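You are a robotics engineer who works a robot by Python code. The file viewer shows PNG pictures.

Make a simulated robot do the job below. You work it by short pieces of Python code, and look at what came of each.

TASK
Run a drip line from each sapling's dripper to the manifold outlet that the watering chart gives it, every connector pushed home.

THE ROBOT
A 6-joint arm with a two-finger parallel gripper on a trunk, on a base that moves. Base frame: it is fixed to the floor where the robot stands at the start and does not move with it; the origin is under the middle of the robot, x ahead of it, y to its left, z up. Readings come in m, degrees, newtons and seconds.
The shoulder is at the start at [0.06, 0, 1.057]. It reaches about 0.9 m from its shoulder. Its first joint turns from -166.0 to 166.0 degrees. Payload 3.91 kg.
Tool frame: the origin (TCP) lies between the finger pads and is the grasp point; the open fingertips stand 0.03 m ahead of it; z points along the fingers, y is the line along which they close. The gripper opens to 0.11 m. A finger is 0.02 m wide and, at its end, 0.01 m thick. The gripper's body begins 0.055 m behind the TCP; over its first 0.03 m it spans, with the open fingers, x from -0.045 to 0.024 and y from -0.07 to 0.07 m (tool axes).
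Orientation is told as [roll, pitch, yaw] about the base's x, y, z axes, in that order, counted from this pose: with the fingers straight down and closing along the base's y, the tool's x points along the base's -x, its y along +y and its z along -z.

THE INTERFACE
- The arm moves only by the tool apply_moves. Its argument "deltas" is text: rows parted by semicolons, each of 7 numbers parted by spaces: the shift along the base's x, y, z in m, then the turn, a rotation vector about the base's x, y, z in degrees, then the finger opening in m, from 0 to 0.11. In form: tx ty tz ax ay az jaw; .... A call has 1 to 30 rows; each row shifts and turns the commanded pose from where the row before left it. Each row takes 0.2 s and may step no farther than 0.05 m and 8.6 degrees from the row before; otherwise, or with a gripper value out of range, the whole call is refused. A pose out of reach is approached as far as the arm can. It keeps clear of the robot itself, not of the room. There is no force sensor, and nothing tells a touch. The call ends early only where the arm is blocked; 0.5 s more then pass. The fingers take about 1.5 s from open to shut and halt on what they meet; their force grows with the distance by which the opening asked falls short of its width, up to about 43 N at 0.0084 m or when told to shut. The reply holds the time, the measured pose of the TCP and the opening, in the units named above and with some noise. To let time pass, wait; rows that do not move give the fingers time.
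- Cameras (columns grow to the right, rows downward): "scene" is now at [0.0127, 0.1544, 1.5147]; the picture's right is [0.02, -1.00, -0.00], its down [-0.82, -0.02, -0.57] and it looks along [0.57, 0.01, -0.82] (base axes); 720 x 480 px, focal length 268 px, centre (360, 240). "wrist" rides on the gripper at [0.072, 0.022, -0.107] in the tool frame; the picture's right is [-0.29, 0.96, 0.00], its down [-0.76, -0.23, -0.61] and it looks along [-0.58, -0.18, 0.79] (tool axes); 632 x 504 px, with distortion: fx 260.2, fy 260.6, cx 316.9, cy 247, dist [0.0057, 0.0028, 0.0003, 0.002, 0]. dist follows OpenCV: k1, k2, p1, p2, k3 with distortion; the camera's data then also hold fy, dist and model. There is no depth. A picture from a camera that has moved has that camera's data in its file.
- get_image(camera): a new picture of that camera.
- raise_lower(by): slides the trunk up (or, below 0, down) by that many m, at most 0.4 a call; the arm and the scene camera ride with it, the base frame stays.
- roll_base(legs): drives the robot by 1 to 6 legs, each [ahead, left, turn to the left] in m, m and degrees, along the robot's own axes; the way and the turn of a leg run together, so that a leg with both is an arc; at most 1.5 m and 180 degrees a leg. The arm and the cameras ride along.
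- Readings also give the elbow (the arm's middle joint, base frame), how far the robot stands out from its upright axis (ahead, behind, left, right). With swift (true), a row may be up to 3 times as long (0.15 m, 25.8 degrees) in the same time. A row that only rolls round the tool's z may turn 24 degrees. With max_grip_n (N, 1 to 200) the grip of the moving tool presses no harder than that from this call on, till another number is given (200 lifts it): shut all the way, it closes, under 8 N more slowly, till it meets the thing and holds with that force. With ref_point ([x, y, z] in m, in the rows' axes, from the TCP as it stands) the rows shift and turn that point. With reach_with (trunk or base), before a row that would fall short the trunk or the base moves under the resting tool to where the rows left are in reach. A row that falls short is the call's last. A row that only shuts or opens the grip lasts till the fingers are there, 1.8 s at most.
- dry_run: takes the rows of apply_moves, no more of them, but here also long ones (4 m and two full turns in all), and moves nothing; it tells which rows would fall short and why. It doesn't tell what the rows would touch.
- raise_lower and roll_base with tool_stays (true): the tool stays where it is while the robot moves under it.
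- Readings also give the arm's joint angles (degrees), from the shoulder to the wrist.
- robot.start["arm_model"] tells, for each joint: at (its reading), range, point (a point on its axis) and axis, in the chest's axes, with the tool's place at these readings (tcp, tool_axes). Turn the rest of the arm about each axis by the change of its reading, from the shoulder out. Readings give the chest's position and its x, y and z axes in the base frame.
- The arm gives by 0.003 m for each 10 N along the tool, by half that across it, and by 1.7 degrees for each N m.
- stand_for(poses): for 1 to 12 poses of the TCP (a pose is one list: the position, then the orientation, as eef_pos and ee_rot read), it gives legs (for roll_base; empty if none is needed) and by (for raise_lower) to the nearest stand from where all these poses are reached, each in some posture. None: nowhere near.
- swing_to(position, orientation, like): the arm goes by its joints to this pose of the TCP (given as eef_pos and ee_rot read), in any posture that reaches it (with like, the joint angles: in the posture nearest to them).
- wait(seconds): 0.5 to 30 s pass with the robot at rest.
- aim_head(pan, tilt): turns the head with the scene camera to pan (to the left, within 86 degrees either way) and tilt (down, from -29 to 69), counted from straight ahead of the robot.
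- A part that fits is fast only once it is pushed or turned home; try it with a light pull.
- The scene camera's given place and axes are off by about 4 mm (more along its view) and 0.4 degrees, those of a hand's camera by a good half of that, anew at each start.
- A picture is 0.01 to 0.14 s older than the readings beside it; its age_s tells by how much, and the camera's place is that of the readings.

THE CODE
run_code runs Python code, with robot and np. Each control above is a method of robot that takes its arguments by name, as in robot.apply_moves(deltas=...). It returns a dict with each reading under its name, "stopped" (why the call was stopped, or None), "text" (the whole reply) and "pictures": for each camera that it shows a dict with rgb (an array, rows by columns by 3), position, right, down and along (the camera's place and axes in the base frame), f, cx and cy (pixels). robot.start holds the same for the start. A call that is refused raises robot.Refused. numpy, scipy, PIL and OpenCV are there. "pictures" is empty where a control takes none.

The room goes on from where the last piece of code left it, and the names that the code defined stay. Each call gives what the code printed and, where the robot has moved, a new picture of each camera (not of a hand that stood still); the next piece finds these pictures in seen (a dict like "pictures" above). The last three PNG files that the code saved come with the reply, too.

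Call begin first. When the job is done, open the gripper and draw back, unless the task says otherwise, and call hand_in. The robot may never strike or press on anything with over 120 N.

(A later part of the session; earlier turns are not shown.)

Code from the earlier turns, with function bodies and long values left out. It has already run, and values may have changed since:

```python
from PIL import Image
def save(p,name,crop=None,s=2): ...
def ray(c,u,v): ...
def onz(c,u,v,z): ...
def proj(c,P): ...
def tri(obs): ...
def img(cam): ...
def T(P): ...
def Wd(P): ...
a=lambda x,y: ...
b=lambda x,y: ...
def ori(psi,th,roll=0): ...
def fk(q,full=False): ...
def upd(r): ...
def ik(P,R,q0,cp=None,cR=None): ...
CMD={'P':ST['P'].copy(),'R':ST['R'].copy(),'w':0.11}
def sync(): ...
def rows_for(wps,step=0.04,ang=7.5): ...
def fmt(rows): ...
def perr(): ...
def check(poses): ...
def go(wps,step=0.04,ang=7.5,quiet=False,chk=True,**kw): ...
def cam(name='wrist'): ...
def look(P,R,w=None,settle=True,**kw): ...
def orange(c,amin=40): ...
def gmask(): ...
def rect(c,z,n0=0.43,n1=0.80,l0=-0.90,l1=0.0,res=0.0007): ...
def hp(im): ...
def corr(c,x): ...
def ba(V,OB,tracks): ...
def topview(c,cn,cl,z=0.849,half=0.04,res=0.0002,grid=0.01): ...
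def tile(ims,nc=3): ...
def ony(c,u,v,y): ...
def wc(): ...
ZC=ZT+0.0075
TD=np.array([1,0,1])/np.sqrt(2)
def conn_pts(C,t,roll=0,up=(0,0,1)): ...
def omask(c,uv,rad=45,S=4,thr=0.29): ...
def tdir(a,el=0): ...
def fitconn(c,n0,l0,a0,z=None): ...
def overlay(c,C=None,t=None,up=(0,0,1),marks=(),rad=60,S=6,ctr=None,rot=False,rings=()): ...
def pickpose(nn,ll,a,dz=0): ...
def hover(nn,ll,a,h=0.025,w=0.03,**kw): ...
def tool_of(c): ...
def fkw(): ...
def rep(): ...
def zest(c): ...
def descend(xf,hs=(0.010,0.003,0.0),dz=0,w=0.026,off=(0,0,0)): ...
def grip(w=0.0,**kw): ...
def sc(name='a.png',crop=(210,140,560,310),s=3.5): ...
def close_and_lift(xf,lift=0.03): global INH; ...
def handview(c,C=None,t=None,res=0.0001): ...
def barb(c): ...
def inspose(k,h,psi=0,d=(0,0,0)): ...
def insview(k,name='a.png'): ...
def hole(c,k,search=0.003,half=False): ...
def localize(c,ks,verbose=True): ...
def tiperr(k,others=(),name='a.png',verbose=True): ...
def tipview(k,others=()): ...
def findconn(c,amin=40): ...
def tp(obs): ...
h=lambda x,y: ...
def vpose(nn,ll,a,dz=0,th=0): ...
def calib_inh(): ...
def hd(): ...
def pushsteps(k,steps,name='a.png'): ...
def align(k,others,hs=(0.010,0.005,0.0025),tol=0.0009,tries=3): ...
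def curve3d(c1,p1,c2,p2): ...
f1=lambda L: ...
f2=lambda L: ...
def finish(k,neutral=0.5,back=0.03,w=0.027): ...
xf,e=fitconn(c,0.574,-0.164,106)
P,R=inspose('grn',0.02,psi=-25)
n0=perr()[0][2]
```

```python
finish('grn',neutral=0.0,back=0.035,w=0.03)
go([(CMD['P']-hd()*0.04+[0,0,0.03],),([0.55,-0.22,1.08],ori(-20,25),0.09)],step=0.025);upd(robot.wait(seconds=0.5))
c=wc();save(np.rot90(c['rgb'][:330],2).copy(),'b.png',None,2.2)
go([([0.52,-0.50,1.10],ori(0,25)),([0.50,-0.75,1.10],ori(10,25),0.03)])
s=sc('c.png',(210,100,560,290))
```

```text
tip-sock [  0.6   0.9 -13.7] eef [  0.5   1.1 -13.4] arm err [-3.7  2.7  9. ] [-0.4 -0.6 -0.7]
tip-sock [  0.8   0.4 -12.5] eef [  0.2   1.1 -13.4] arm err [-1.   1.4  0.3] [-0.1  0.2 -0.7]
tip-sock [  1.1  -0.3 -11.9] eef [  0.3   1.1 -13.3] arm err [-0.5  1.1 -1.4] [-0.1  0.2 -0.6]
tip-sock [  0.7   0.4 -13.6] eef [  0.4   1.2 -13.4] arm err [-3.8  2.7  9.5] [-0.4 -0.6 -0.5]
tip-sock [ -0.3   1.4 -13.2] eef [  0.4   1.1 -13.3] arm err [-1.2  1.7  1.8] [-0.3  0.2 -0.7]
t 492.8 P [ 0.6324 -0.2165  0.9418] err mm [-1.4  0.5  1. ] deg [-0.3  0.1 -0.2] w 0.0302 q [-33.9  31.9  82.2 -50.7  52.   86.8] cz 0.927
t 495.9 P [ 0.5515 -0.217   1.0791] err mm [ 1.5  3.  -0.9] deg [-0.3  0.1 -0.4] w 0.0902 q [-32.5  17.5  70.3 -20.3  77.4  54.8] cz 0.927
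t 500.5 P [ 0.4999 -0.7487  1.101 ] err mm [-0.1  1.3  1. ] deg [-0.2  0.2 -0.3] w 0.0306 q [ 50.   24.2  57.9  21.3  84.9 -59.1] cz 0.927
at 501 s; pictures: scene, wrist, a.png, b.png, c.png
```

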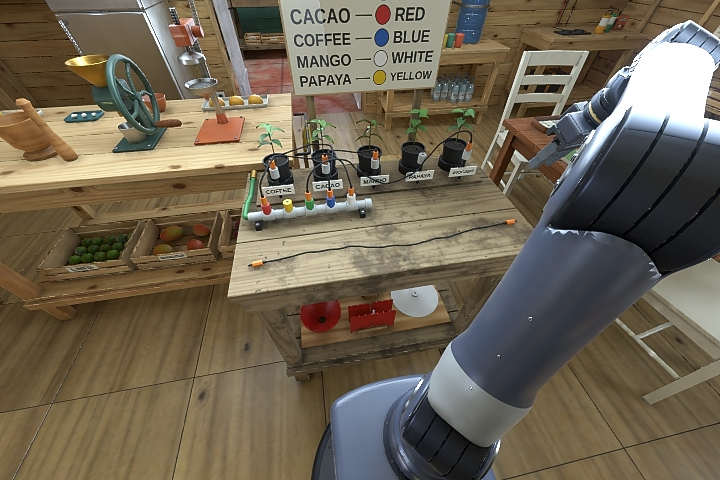

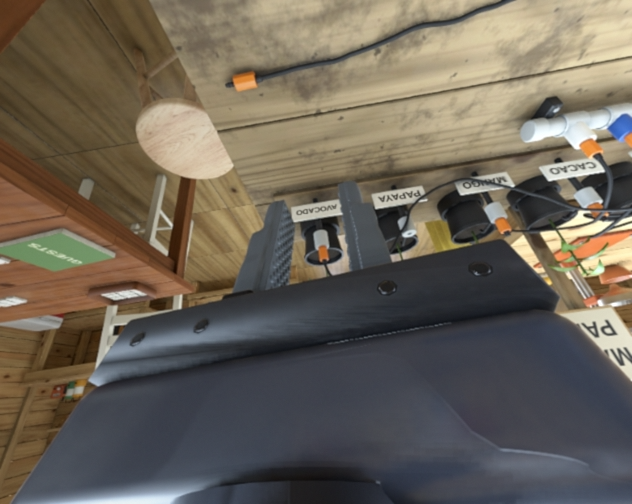

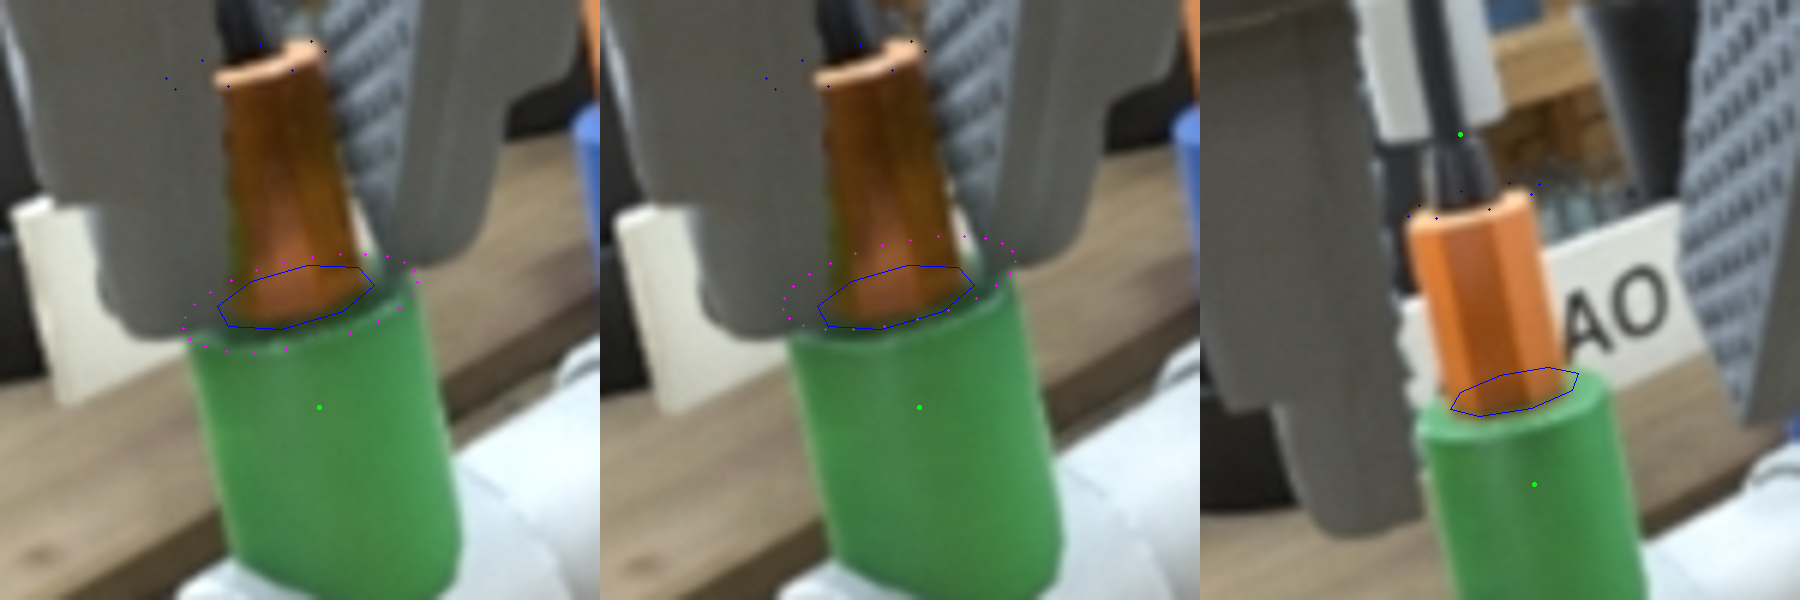

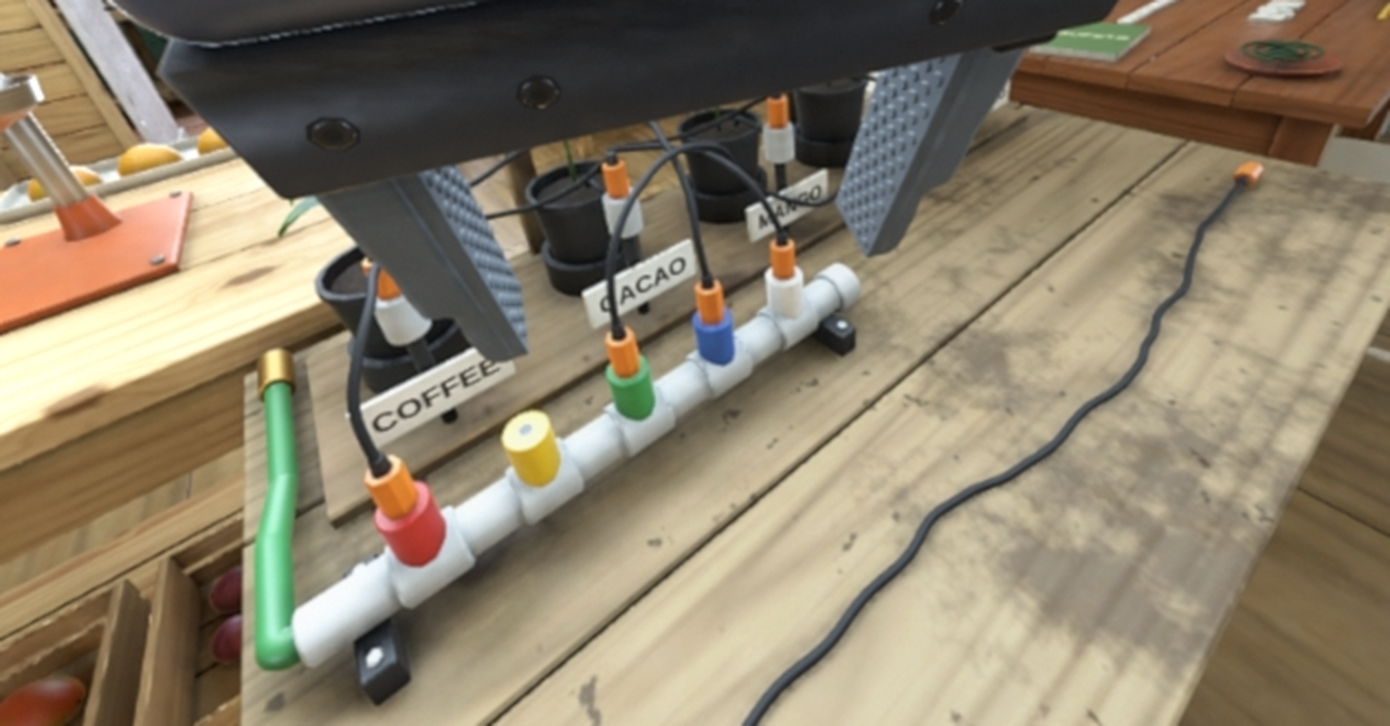

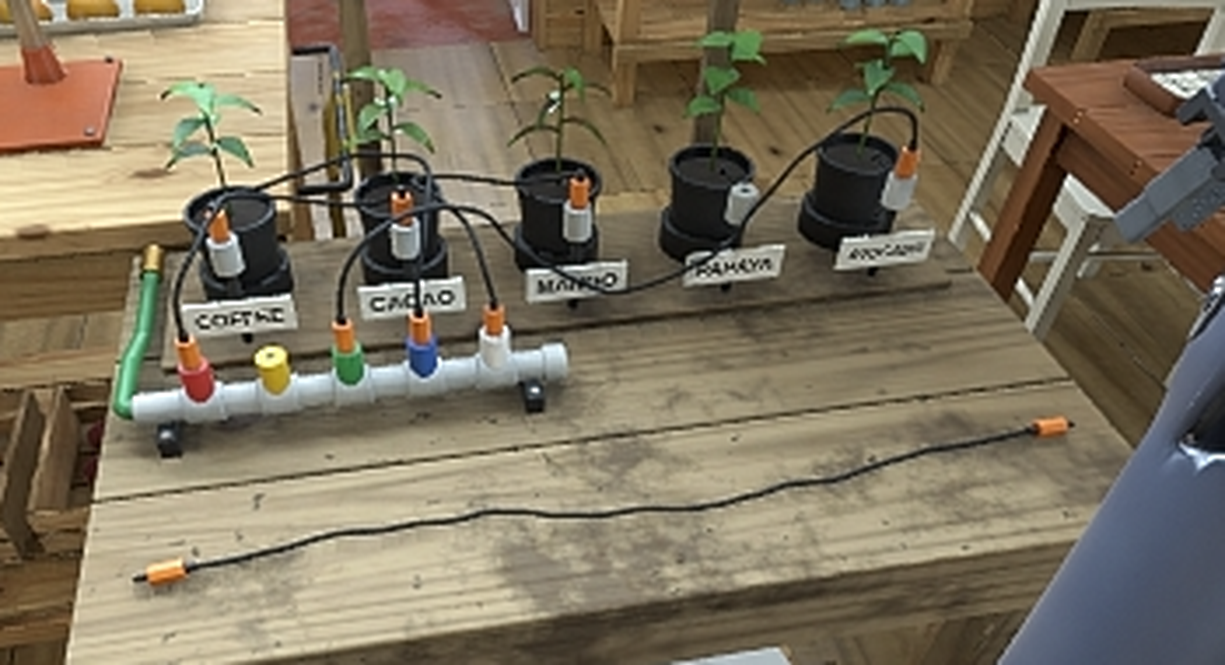

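```python
go([([0.50,-0.45,1.09],ori(-10,15)),([0.50,-0.25,1.05],ori(-55,-15)),([0.52,-0.13,0.97],ori(-84,-45))])
xf,c=hover(0.527,-0.095,96,h=0.02,w=0.03)
Ct=descend(xf,hs=(0.006,0.0),dz=-0.0003,w=0.03,off=-0.0012*tdir(xf[2]));upd(robot.wait(seconds=0.5))
```

```text
t 506.0 P [ 0.5188 -0.1296  0.9721] err mm [-1.2  0.4  2.1] deg [0.1 0.4 0.2] w 0.0306 q [-18.2  26.6  84.3  48.8  67.2  83.1] cz 0.926
t 507.8 P [ 0.5281 -0.1108  0.889 ] err mm [-0.6  0.1  0.2] deg [0.1 0.4 0.3] w 0.0306 q [-20.1  35.3  87.2  53.7  58.7  74.2] cz 0.926
fit [ 0.5275 -0.0954 96.5078 -1.4279] 0.3152882117955367
h 0.006 fit [ 0.5275 -0.0954 96.5536 -1.4297] 0.31 move [  1.7  -2.  -15.6]
h 0.0 fit [ 0.5283 -0.0947 96.7496 -1.8202] 0.44 move [ 0.7 -1.3 -6.5]
in tool [-2.  -1.  26.8] fit [ 0.5275 -0.0958 97.695  -2.1471] 1.06 z 0.8689345871916607 0.8680999999999999
at 510 s; pictures: scene, wrist, a.png
```

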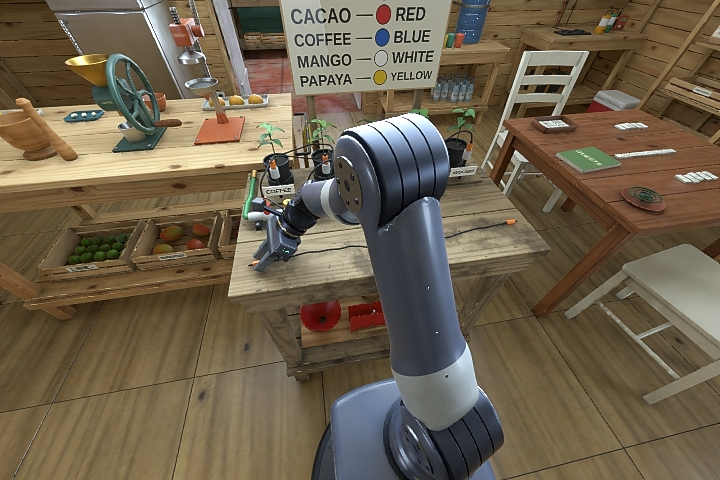

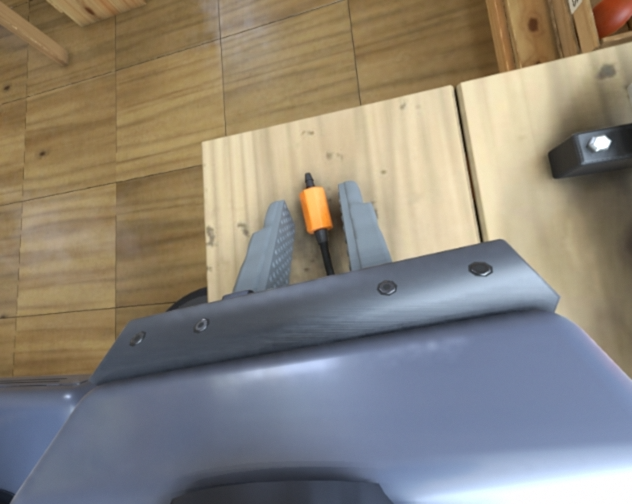

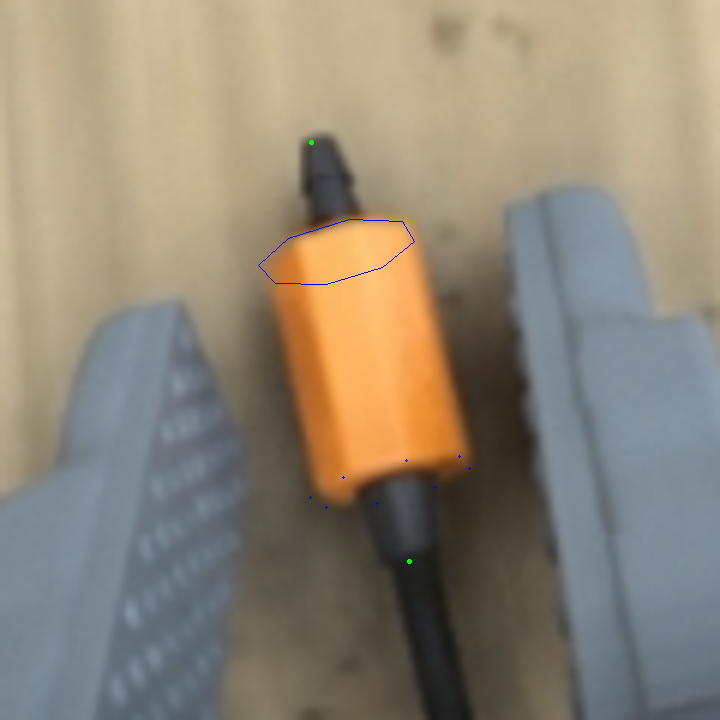

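```python
close_and_lift(xf,lift=0.025);INH['t']=TD.copy();calib_inh()
Image.open('a.png').save('c.png')
P,R=inspose('yel',0.02,psi=-10)
go([([0.54,-0.13,0.94],ori(-80,-35)),([0.57,-0.16,0.98],ori(-45,15)),(P+[-0.04,0.005,0.005],R),(P,R)],0.02,6);upd(robot.wait(seconds=0.5))
e=align('yel',[]);s=sc('b.png',(210,100,560,290))
```

```text
in tool [-2.3 -0.8 27.1]
t 510.9 P [ 0.5294 -0.1143  0.8702] err mm [-1.7 -0.2  3.5] deg [-0.   0.4  0.3] w 0.0143 q [-19.7  37.7  87.5  54.7  57.7  71.2] cz 0.926
t 512.4 P [ 0.5288 -0.1142  0.8931] err mm [-2.3 -0.1  1.4] deg [-0.   0.4  0.3] w 0.0143 q [-19.6  35.2  86.6  53.   59.8  74.3] cz 0.926
{'y': np.float64(0.15), 'w': [np.float64(5.1), np.float64(5.0), np.float64(4.9), np.float64(4.4)], 'tip': np.float64(24.2), 'front': np.float64(14.7), 'rear': np.float64(-11.2)}
[-0.0024  0.0001  0.027 ] [0.7071 0.     0.7071]
t 517.8 P [ 0.6623 -0.1756  0.9741] err mm [-0.3  1.5  1.7] deg [-0.4  0.1 -0.5] w 0.0142 q [-33.3  32.2  75.5 -43.6  45.7  67.6] cz 0.926
tip-sock [-0.9  1.2 21.9] axis [ 0.001 -0.007 -1.   ]
{'y': np.float64(0.05), 'w': [np.float64(5.1), np.float64(4.7), np.float64(4.9), np.float64(4.3)], 'tip': np.float64(24.5), 'front': np.float64(14.8), 'rear': np.float64(-11.4)}
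tip-sock [-0.2  0.  10.8] axis [ 0.002 -0.005 -1.   ]
tip-sock [-0.3 -0.1  3.6] axis [-0.001 -0.008 -1.   ]
tip-sock [0.6 0.8 3.6] axis [-0.    -0.007 -1.   ]
tip-sock [-0.3  0.1  2.8] axis [-0.    -0.007 -1.   ]
at 523 s; pictures: scene, wrist, c.png, a.png, b.png
```

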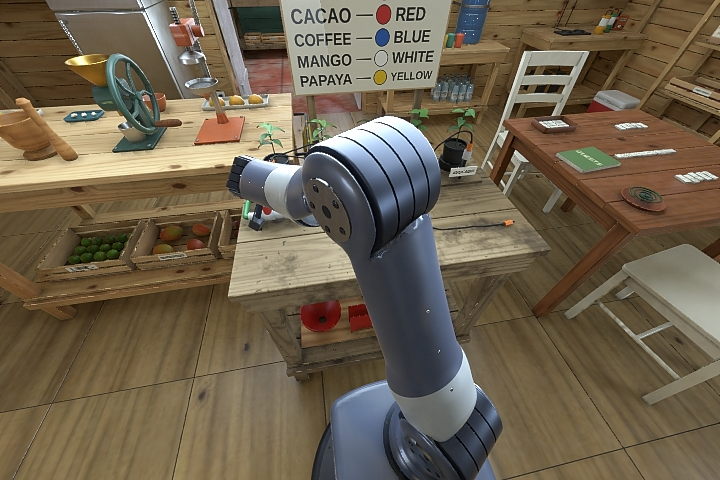

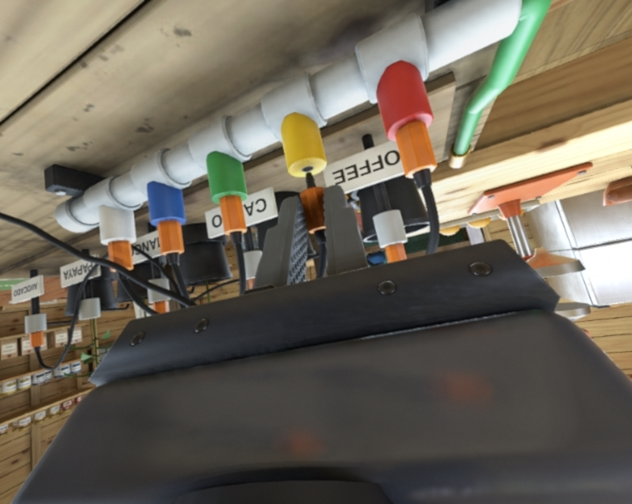

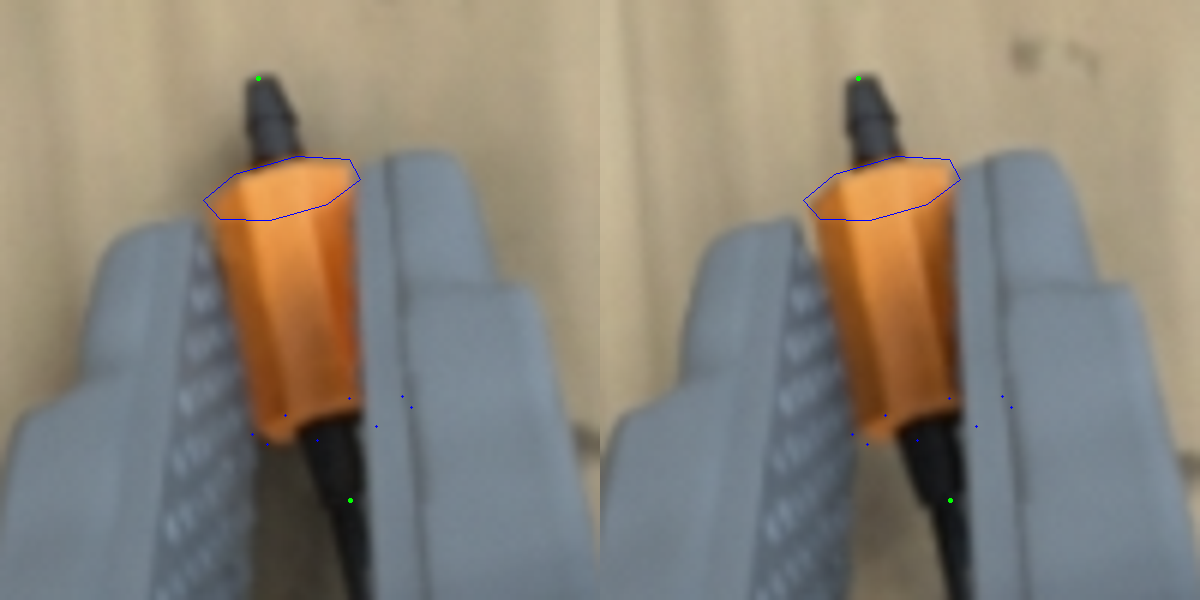

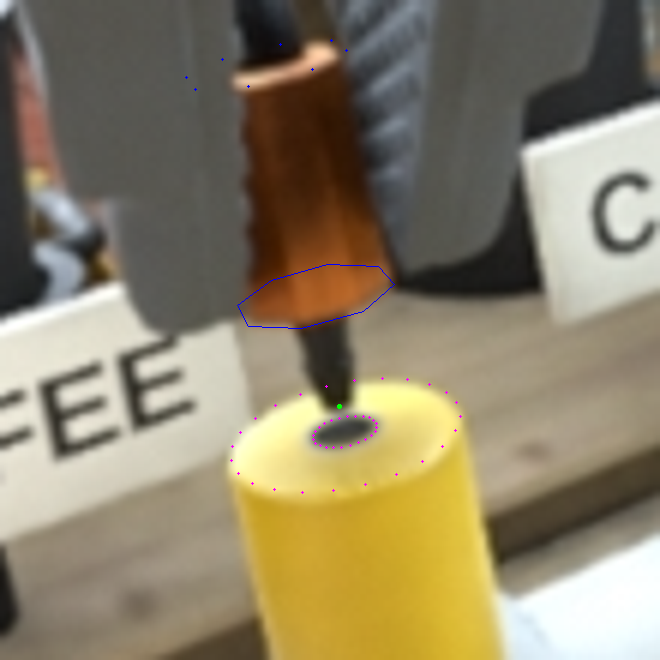

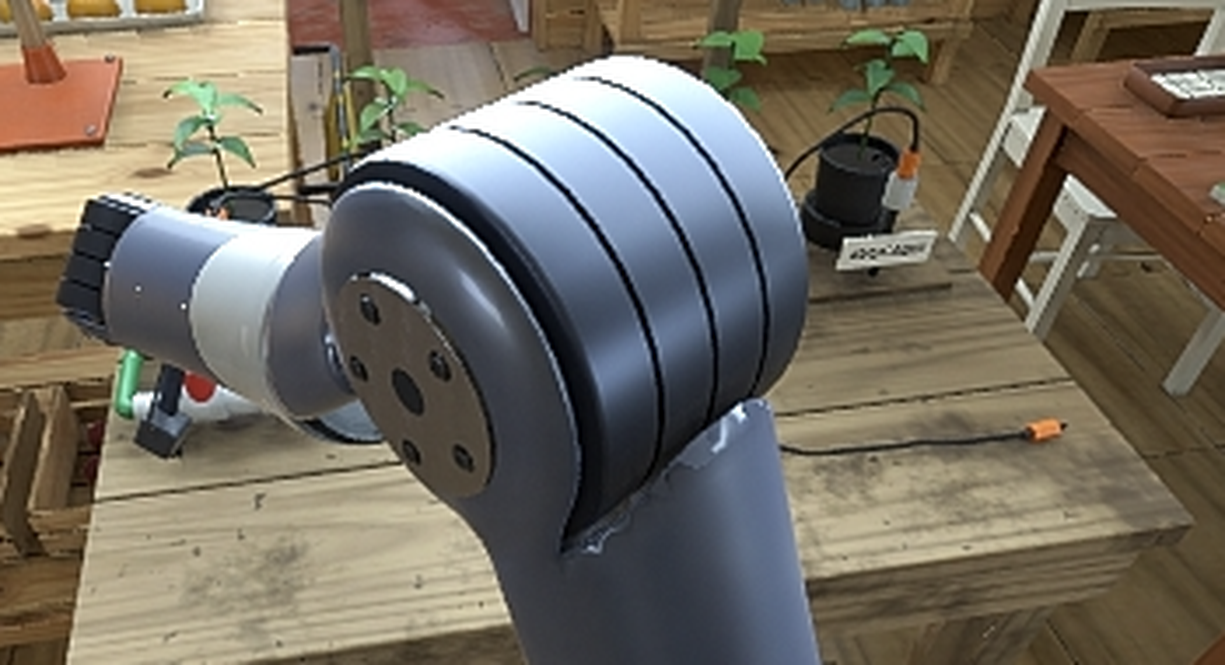

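```python
n0=perr()[0][2];print('neutral',n0)
pushsteps('yel',[(0.0,-4.5),(0.0,-3)])
```

```text
neutral 2.321091235478745
tip-sock [ 0.4 -0.1 -1.7] eef [-1.   1.3 -1.7] arm err [-1.6  3.3  2.1] [-0.4  0.1 -0.5]
tip-sock [-1.1  0.4 -3.6] eef [-0.5  0.5 -3.3] arm err [-1.4  2.5  3.4] [-0.5 -0.3 -0.5]
at 525 s; pictures: scene, wrist, a.png
```

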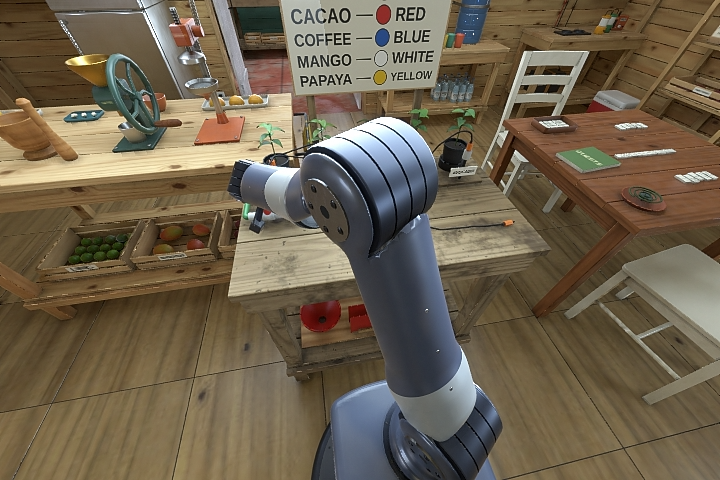

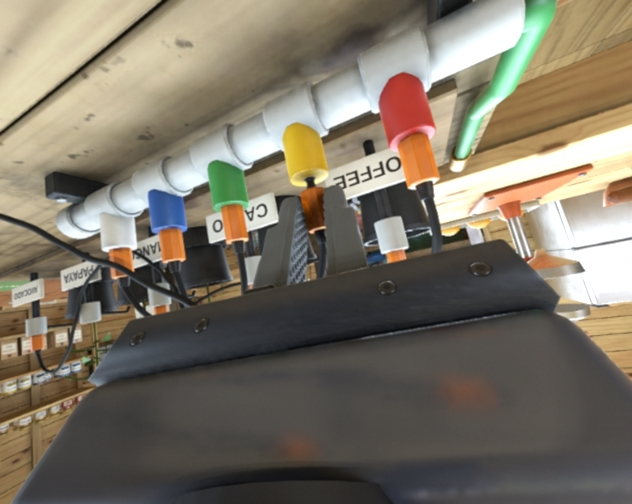

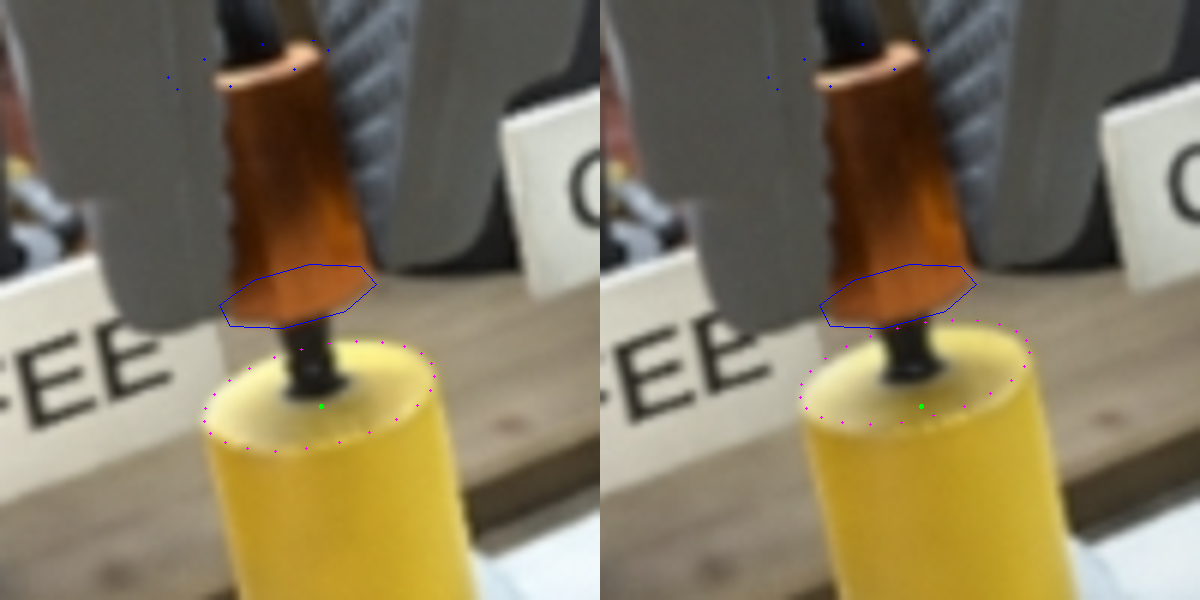

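```python
pushsteps('yel',[(0.9,-8),(0.9,-5.5),(0.6,-3)])
```

```text
tip-sock [ 0.   0.3 -8.7] eef [ 0.6  1.1 -8.1] arm err [-1.3  3.1  6.5] [-0.4 -0.4 -0.4]
tip-sock [ -0.1   0.1 -12.2] eef [  0.4   0.5 -11.2] arm err [-2.4  2.6  8.9] [-0.3 -0.6 -0.3]
tip-sock [ -0.2   0.8 -12.9] eef [  0.5   0.5 -11.3] arm err [-3.2  2.6 11.7] [-0.2 -0.9 -0.1]
at 529 s; pictures: scene, wrist, a.png
```

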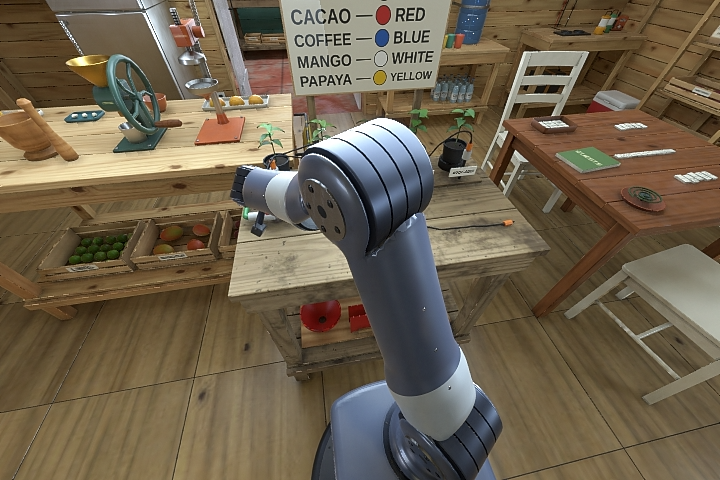

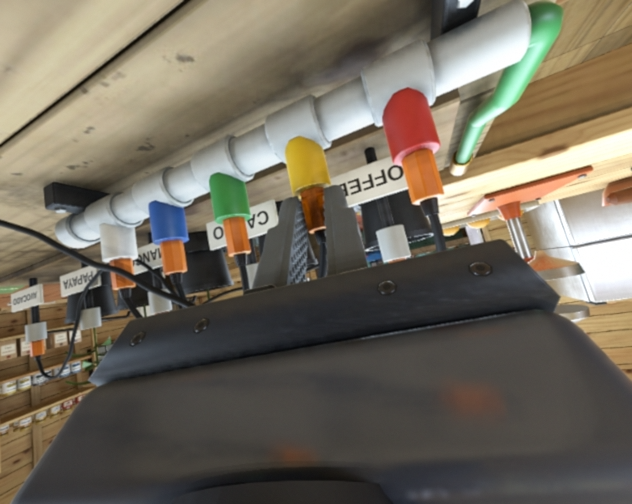

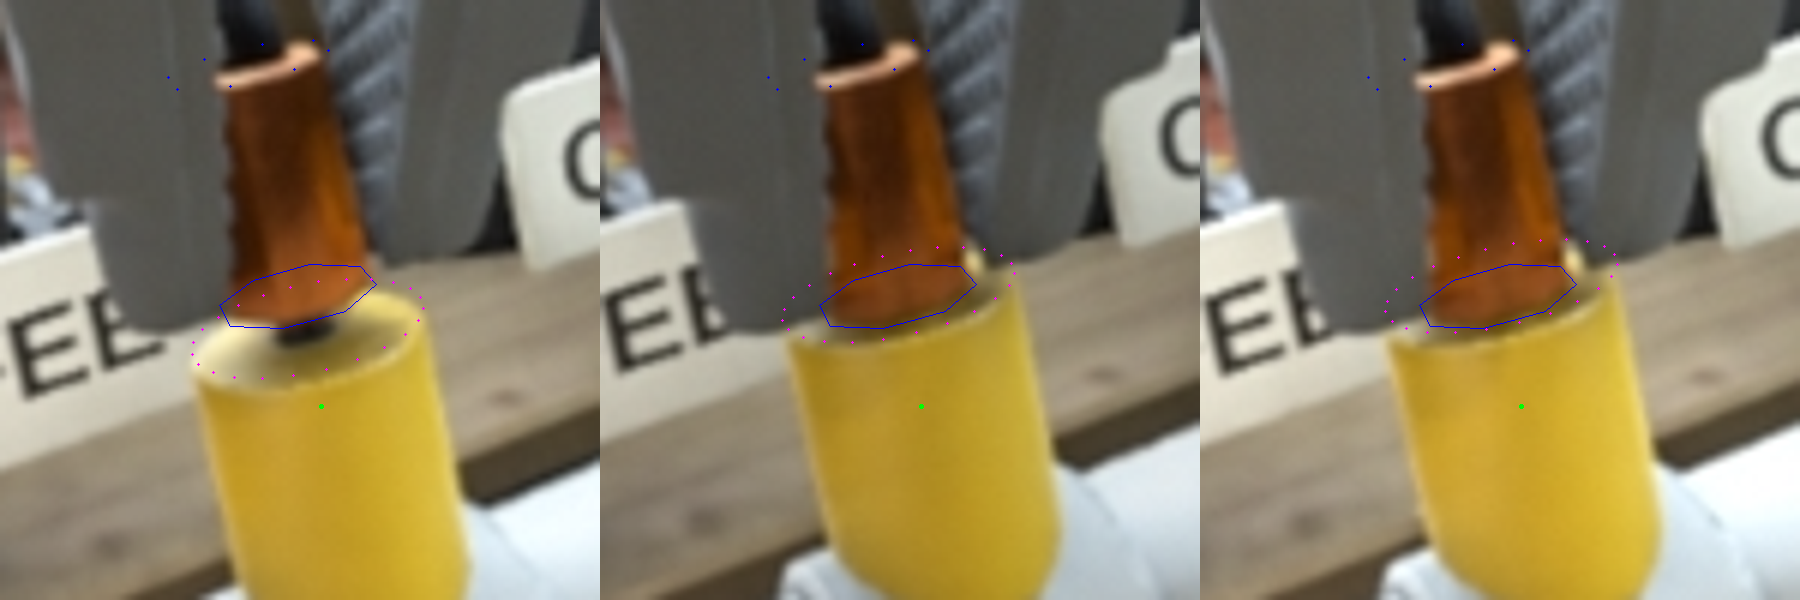

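```python
finish('yel',neutral=2.3,back=0.035,w=0.03)
go([(CMD['P']-hd()*0.04+[0,0.003,0.03],),([0.55,-0.15,1.11],ori(-10,25))],step=0.025)
go([([0.52,-0.45,1.12],ori(20,10)),([0.54,-0.65,1.06],ori(70,-25)),([0.55,-0.77,0.97],ori(92,-45))]);upd(robot.wait(seconds=0.5))
c=wc();L=findconn(c);s=sc('b.png',(210,100,560,290))
Image.fromarray(topview(c,0.55,-0.81,z=ZC,half=0.06,res=0.0002,grid=0.02)).save('c.png')
```

```text
tip-sock [ -0.2   0.8 -12.9] eef [  0.5   0.5 -11.3] arm err [-3.2  2.6 11.7] [-0.2 -0.9 -0.1]
tip-sock [ -0.9   1.5 -13. ] eef [  0.3   0.4 -11.3] arm err [0.1 2.2 2.7] [-0.3  0.2 -0.4]
tip-sock [  0.3  -0.7 -12.3] eef [  0.4   0.3 -11.1] arm err [0.8 2.1 1.1] [-0.4  0.2 -0.5]
tip-sock [ -0.8   0.7 -12.4] eef [  0.5   0.4 -11.2] arm err [-2.9  2.5 12.4] [-0.1 -0.5 -0.2]
tip-sock [ -0.5   0.1 -12.7] eef [  0.3   0.4 -11.2] arm err [-0.1  2.1  4.3] [-0.1  0.2 -0.4]
t 536.8 P [ 0.627  -0.1702  0.9437] err mm [-1.7  2.4  2.7] deg [-0.2  0.1 -0.3] w 0.03 q [-36.   30.6  83.8 -49.1  42.7  76.8] cz 0.927
t 540.0 P [ 0.5502 -0.1491  1.1133] err mm [0.2 0.9 3.3] deg [-0.4  0.1 -0.3] w 0.03 q [-38.7  21.9  58.9 -19.   82.8  48.5] cz 0.927
t 545.2 P [ 0.5472 -0.7697  0.9695] err mm [-2.8  0.3 -0.5] deg [ 0.  -0.1 -0. ] w 0.03 q [ 26.8  31.6  77.3 -47.9  56.5 -96.3] cz 0.927
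  orange at [330. 225.] [ 0.5559 -0.7992  0.8482] 393
at 546 s; pictures: scene, wrist, a.png, b.png, c.png
```

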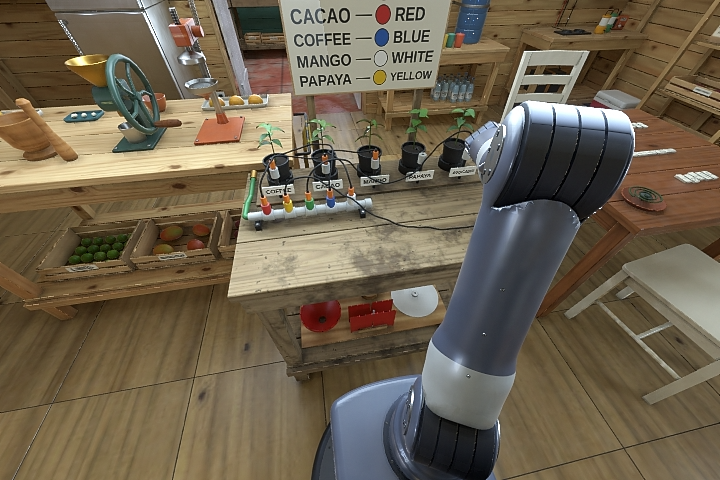

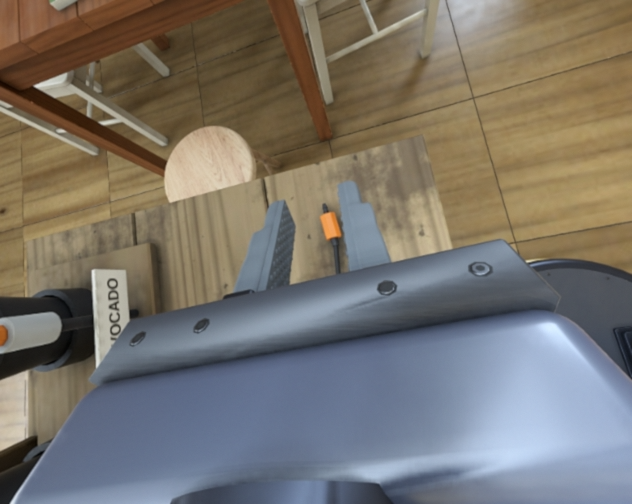

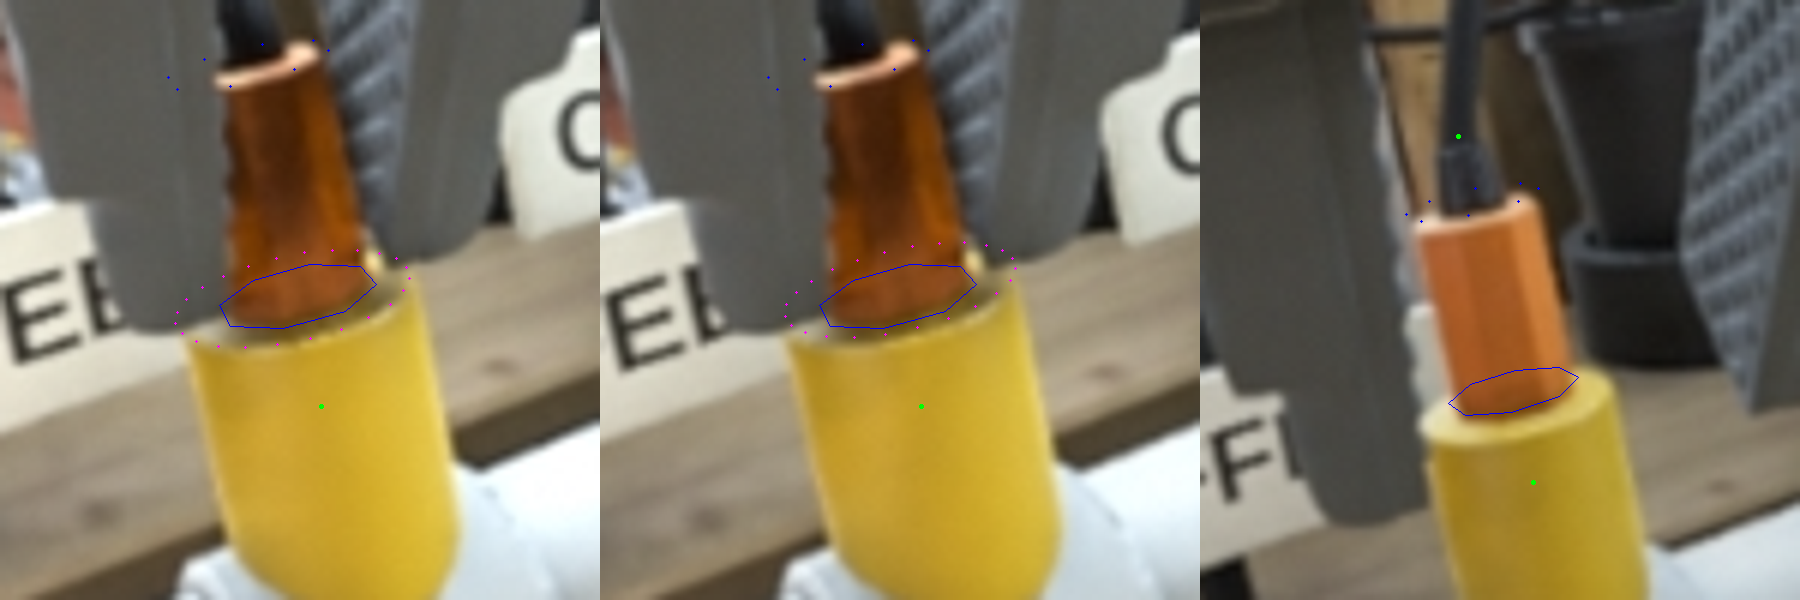

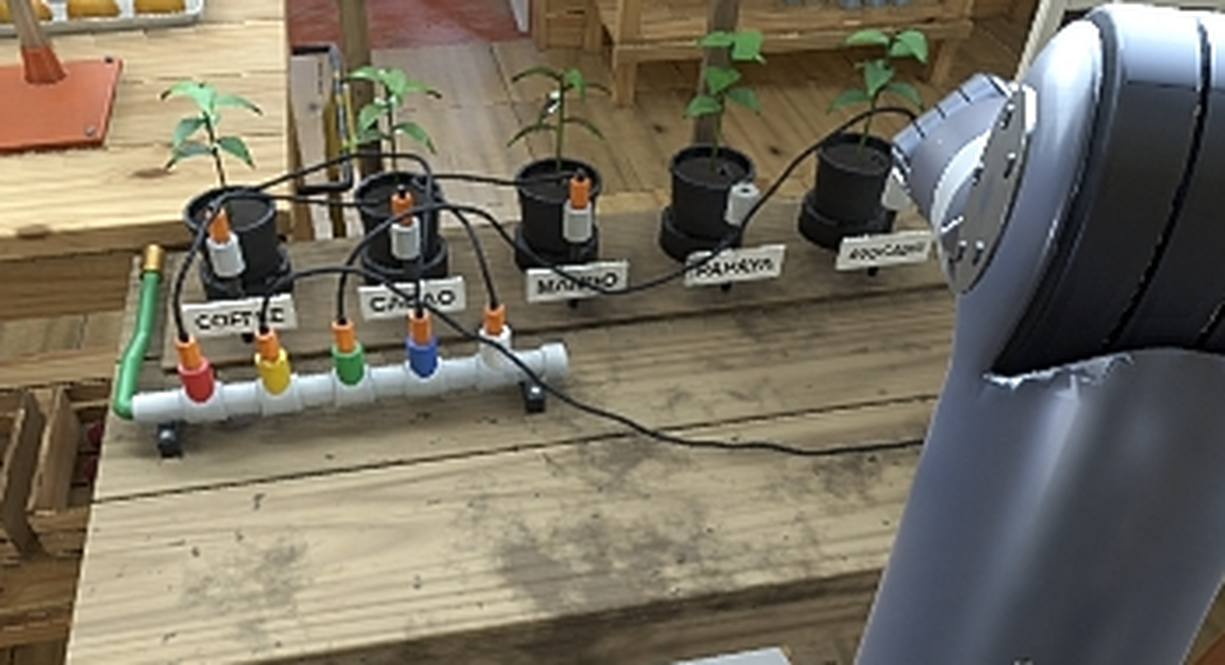

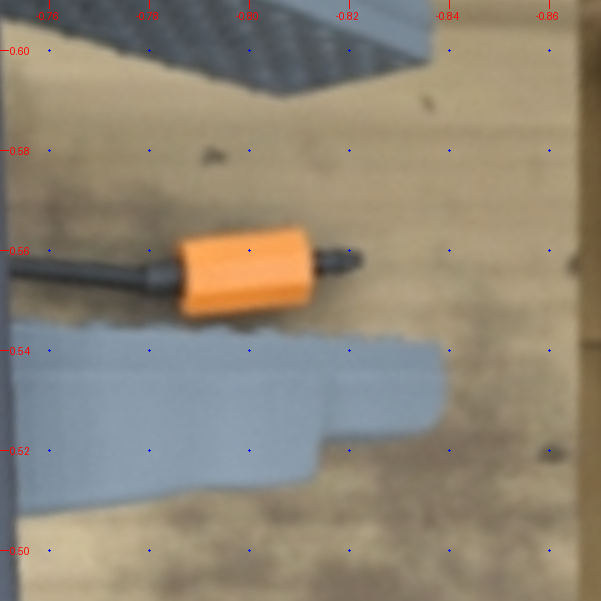

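```python
xf,c=hover(0.556,-0.799,-85,h=0.02,w=0.03)
Ct=descend(xf,hs=(0.006,0.0),dz=-0.0003,w=0.03,off=-0.0012*tdir(xf[2]));upd(robot.wait(seconds=0.5))
close_and_lift(xf,lift=0.02);INH['t']=TD.copy();calib_inh()
Image.open('a.png').save('c.png')
P,R=inspose('d4',0.03,psi=-8)
go([([0.57,-0.73,0.95],ori(85,-30)),([0.62,-0.66,1.02],ori(35,15)),(P+[-0.06,-0.005,0.012],R),(P,R)],0.02,6);upd(robot.wait(seconds=0.5))
e,c,_=tiperr('d4',[]);save(np.rot90(c['rgb'][:330],2).copy(),'b.png',None,2.2)
```

```text
t 547.5 P [ 0.5528 -0.7811  0.8886] err mm [-1.8  2.  -0.2] deg [-0.1 -0.4  0.1] w 0.03 q [ 28.3  38.4  82.3 -55.4  45.8 -87.4] cz 0.927
fit [  0.5552  -0.798  -85.0628  -1.5795] 0.2834386227935263
h 0.006 fit [  0.5551  -0.7979 -84.9277  -1.4767] 0.28 move [ -0.5   0.7 -14.3]
h 0.0 fit [  0.5549  -0.7985 -86.1157  -1.6834] 0.41 move [-0.2 -0.2 -6.8]
in tool [-3.  -0.6 28.9] fit [  0.5556  -0.7998 -85.5755  -1.9972] 0.34 z 0.871030026781912 0.8703999999999998
in tool [-2.9 -0.6 29. ]
t 550.6 P [ 0.5518 -0.78    0.8705] err mm [-2.1  2.6  2.7] deg [-0.1 -0.4  0.1] w 0.0138 q [ 28.2  40.   83.4 -57.6  44.4 -84.2] cz 0.927
t 552.0 P [ 0.5525 -0.7821  0.8906] err mm [-1.4  0.5  2.8] deg [-0.1 -0.4  0.1] w 0.0138 q [ 28.2  38.   82.5 -55.3  45.9 -87.5] cz 0.927
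{'y': np.float64(-0.23), 'w': [np.float64(5.1), np.float64(5.3), np.float64(4.9), np.float64(4.4)], 'tip': np.float64(23.9), 'front': np.float64(14.0), 'rear': np.float64(-12.1)}
[-0.0032 -0.0002  0.0287] [0.7071 0.     0.7071]
t 558.4 P [ 0.76   -0.5947  1.0302] err mm [ 0.8  1.4 -0.7] deg [-0.1  0.1  0.1] w 0.0138 q [ 18.   36.3  59.1  10.5  40.6 -15. ] cz 0.927
   d4 [295.4 131.3] 217 [0.2 0.6]
tip-sock [ 0.7  2.1 28.9] axis [-0.003 -0.003 -1.   ]
at 559 s; pictures: scene, wrist, c.png, a.png, b.png
```

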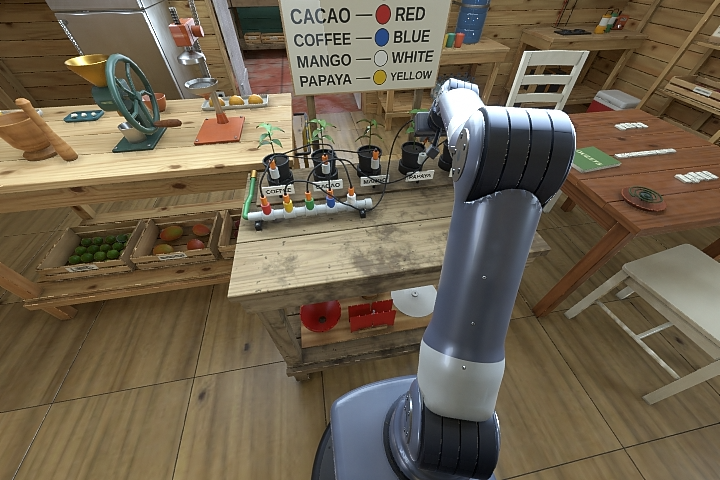

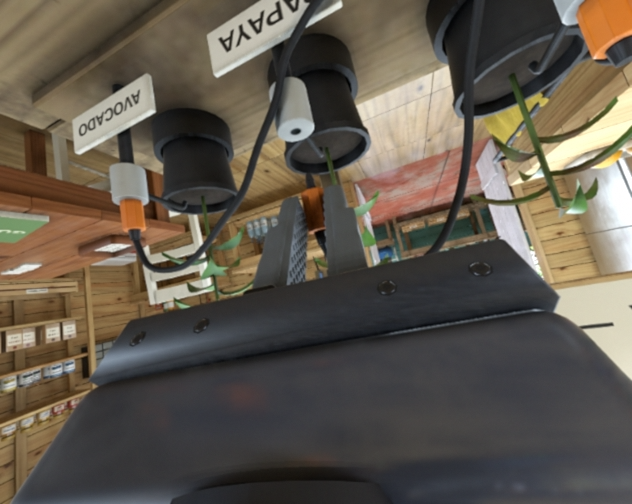

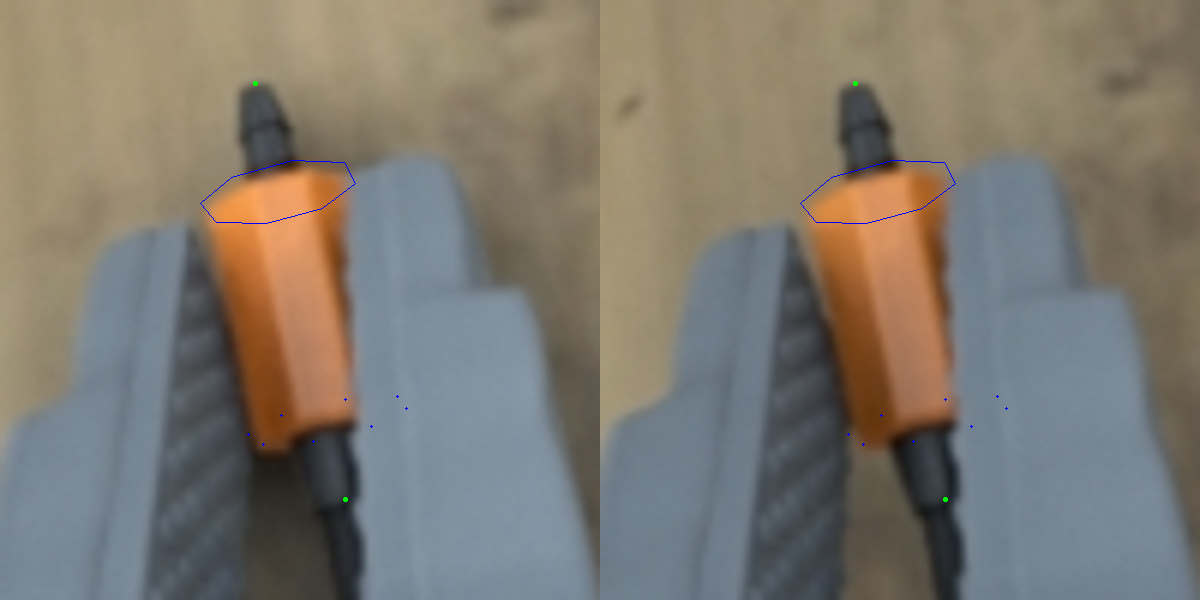

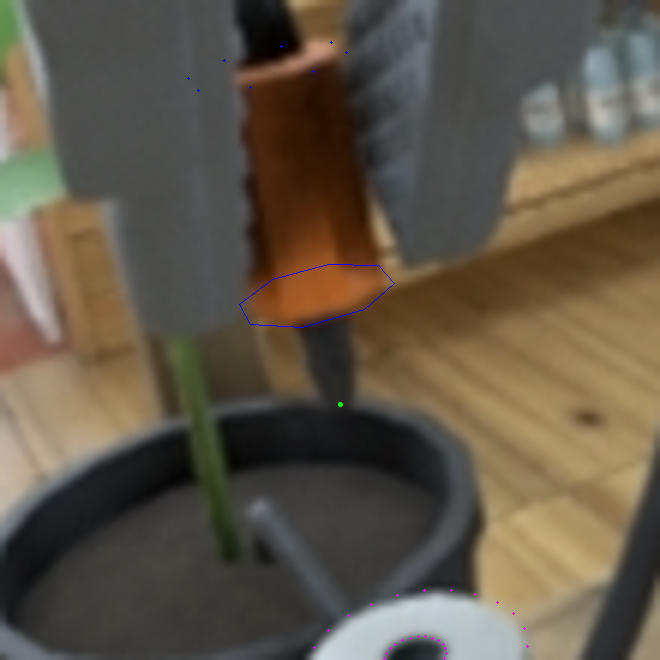

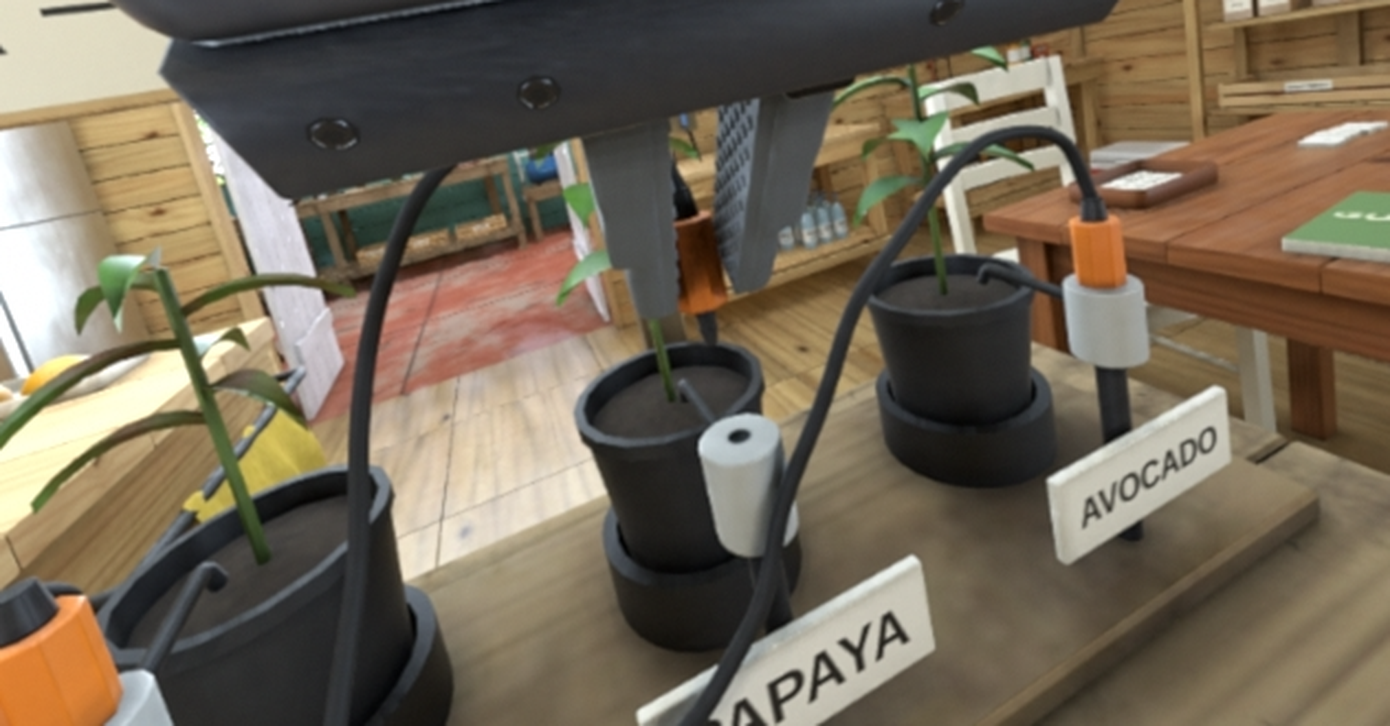

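```python
e=align('d4',[],hs=(0.012,0.005,0.0025))
n0=perr()[0][2];print('neutral',n0)
if np.hypot(*e[:2])<0.0012: pushsteps('d4',[(0.0,-4.5),(0.0,-2.5)],'b.png')
```

```text
tip-sock [ 0.7  2.1 28.9] axis [-0.003 -0.003 -1.   ]
{'y': np.float64(-0.18), 'w': [np.float64(5.2), np.float64(4.6), np.float64(5.0), np.float64(4.3)], 'tip': np.float64(31.0), 'front': np.float64(14.5), 'rear': np.float64(-12.1)}
tip-sock [-1.4 -1.7 12.5] axis [-0.003 -0.002 -1.   ]
tip-sock [-1.5 -1.3  5.6] axis [-0.004 -0.002 -1.   ]
tip-sock [0.6 1.3 2.7] axis [-0.003 -0.002 -1.   ]
tip-sock [0.2 0.7 1.8] axis [-0.005 -0.001 -1.   ]
neutral 0.4212703832584541
tip-sock [ 0.5 -0.  -1.1] eef [ 0.6 -0.5 -1.1] arm err [-0.2  0.4  0.9] [-0.1  0.  -0.2]
tip-sock [ 1.7  0.1 -3.7] eef [ 1.2 -1.7 -3.6] arm err [ 0.2 -0.7  0.7] [-0.3 -0.3 -0.3]
at 566 s; pictures: scene, wrist, a.png, b.png
```

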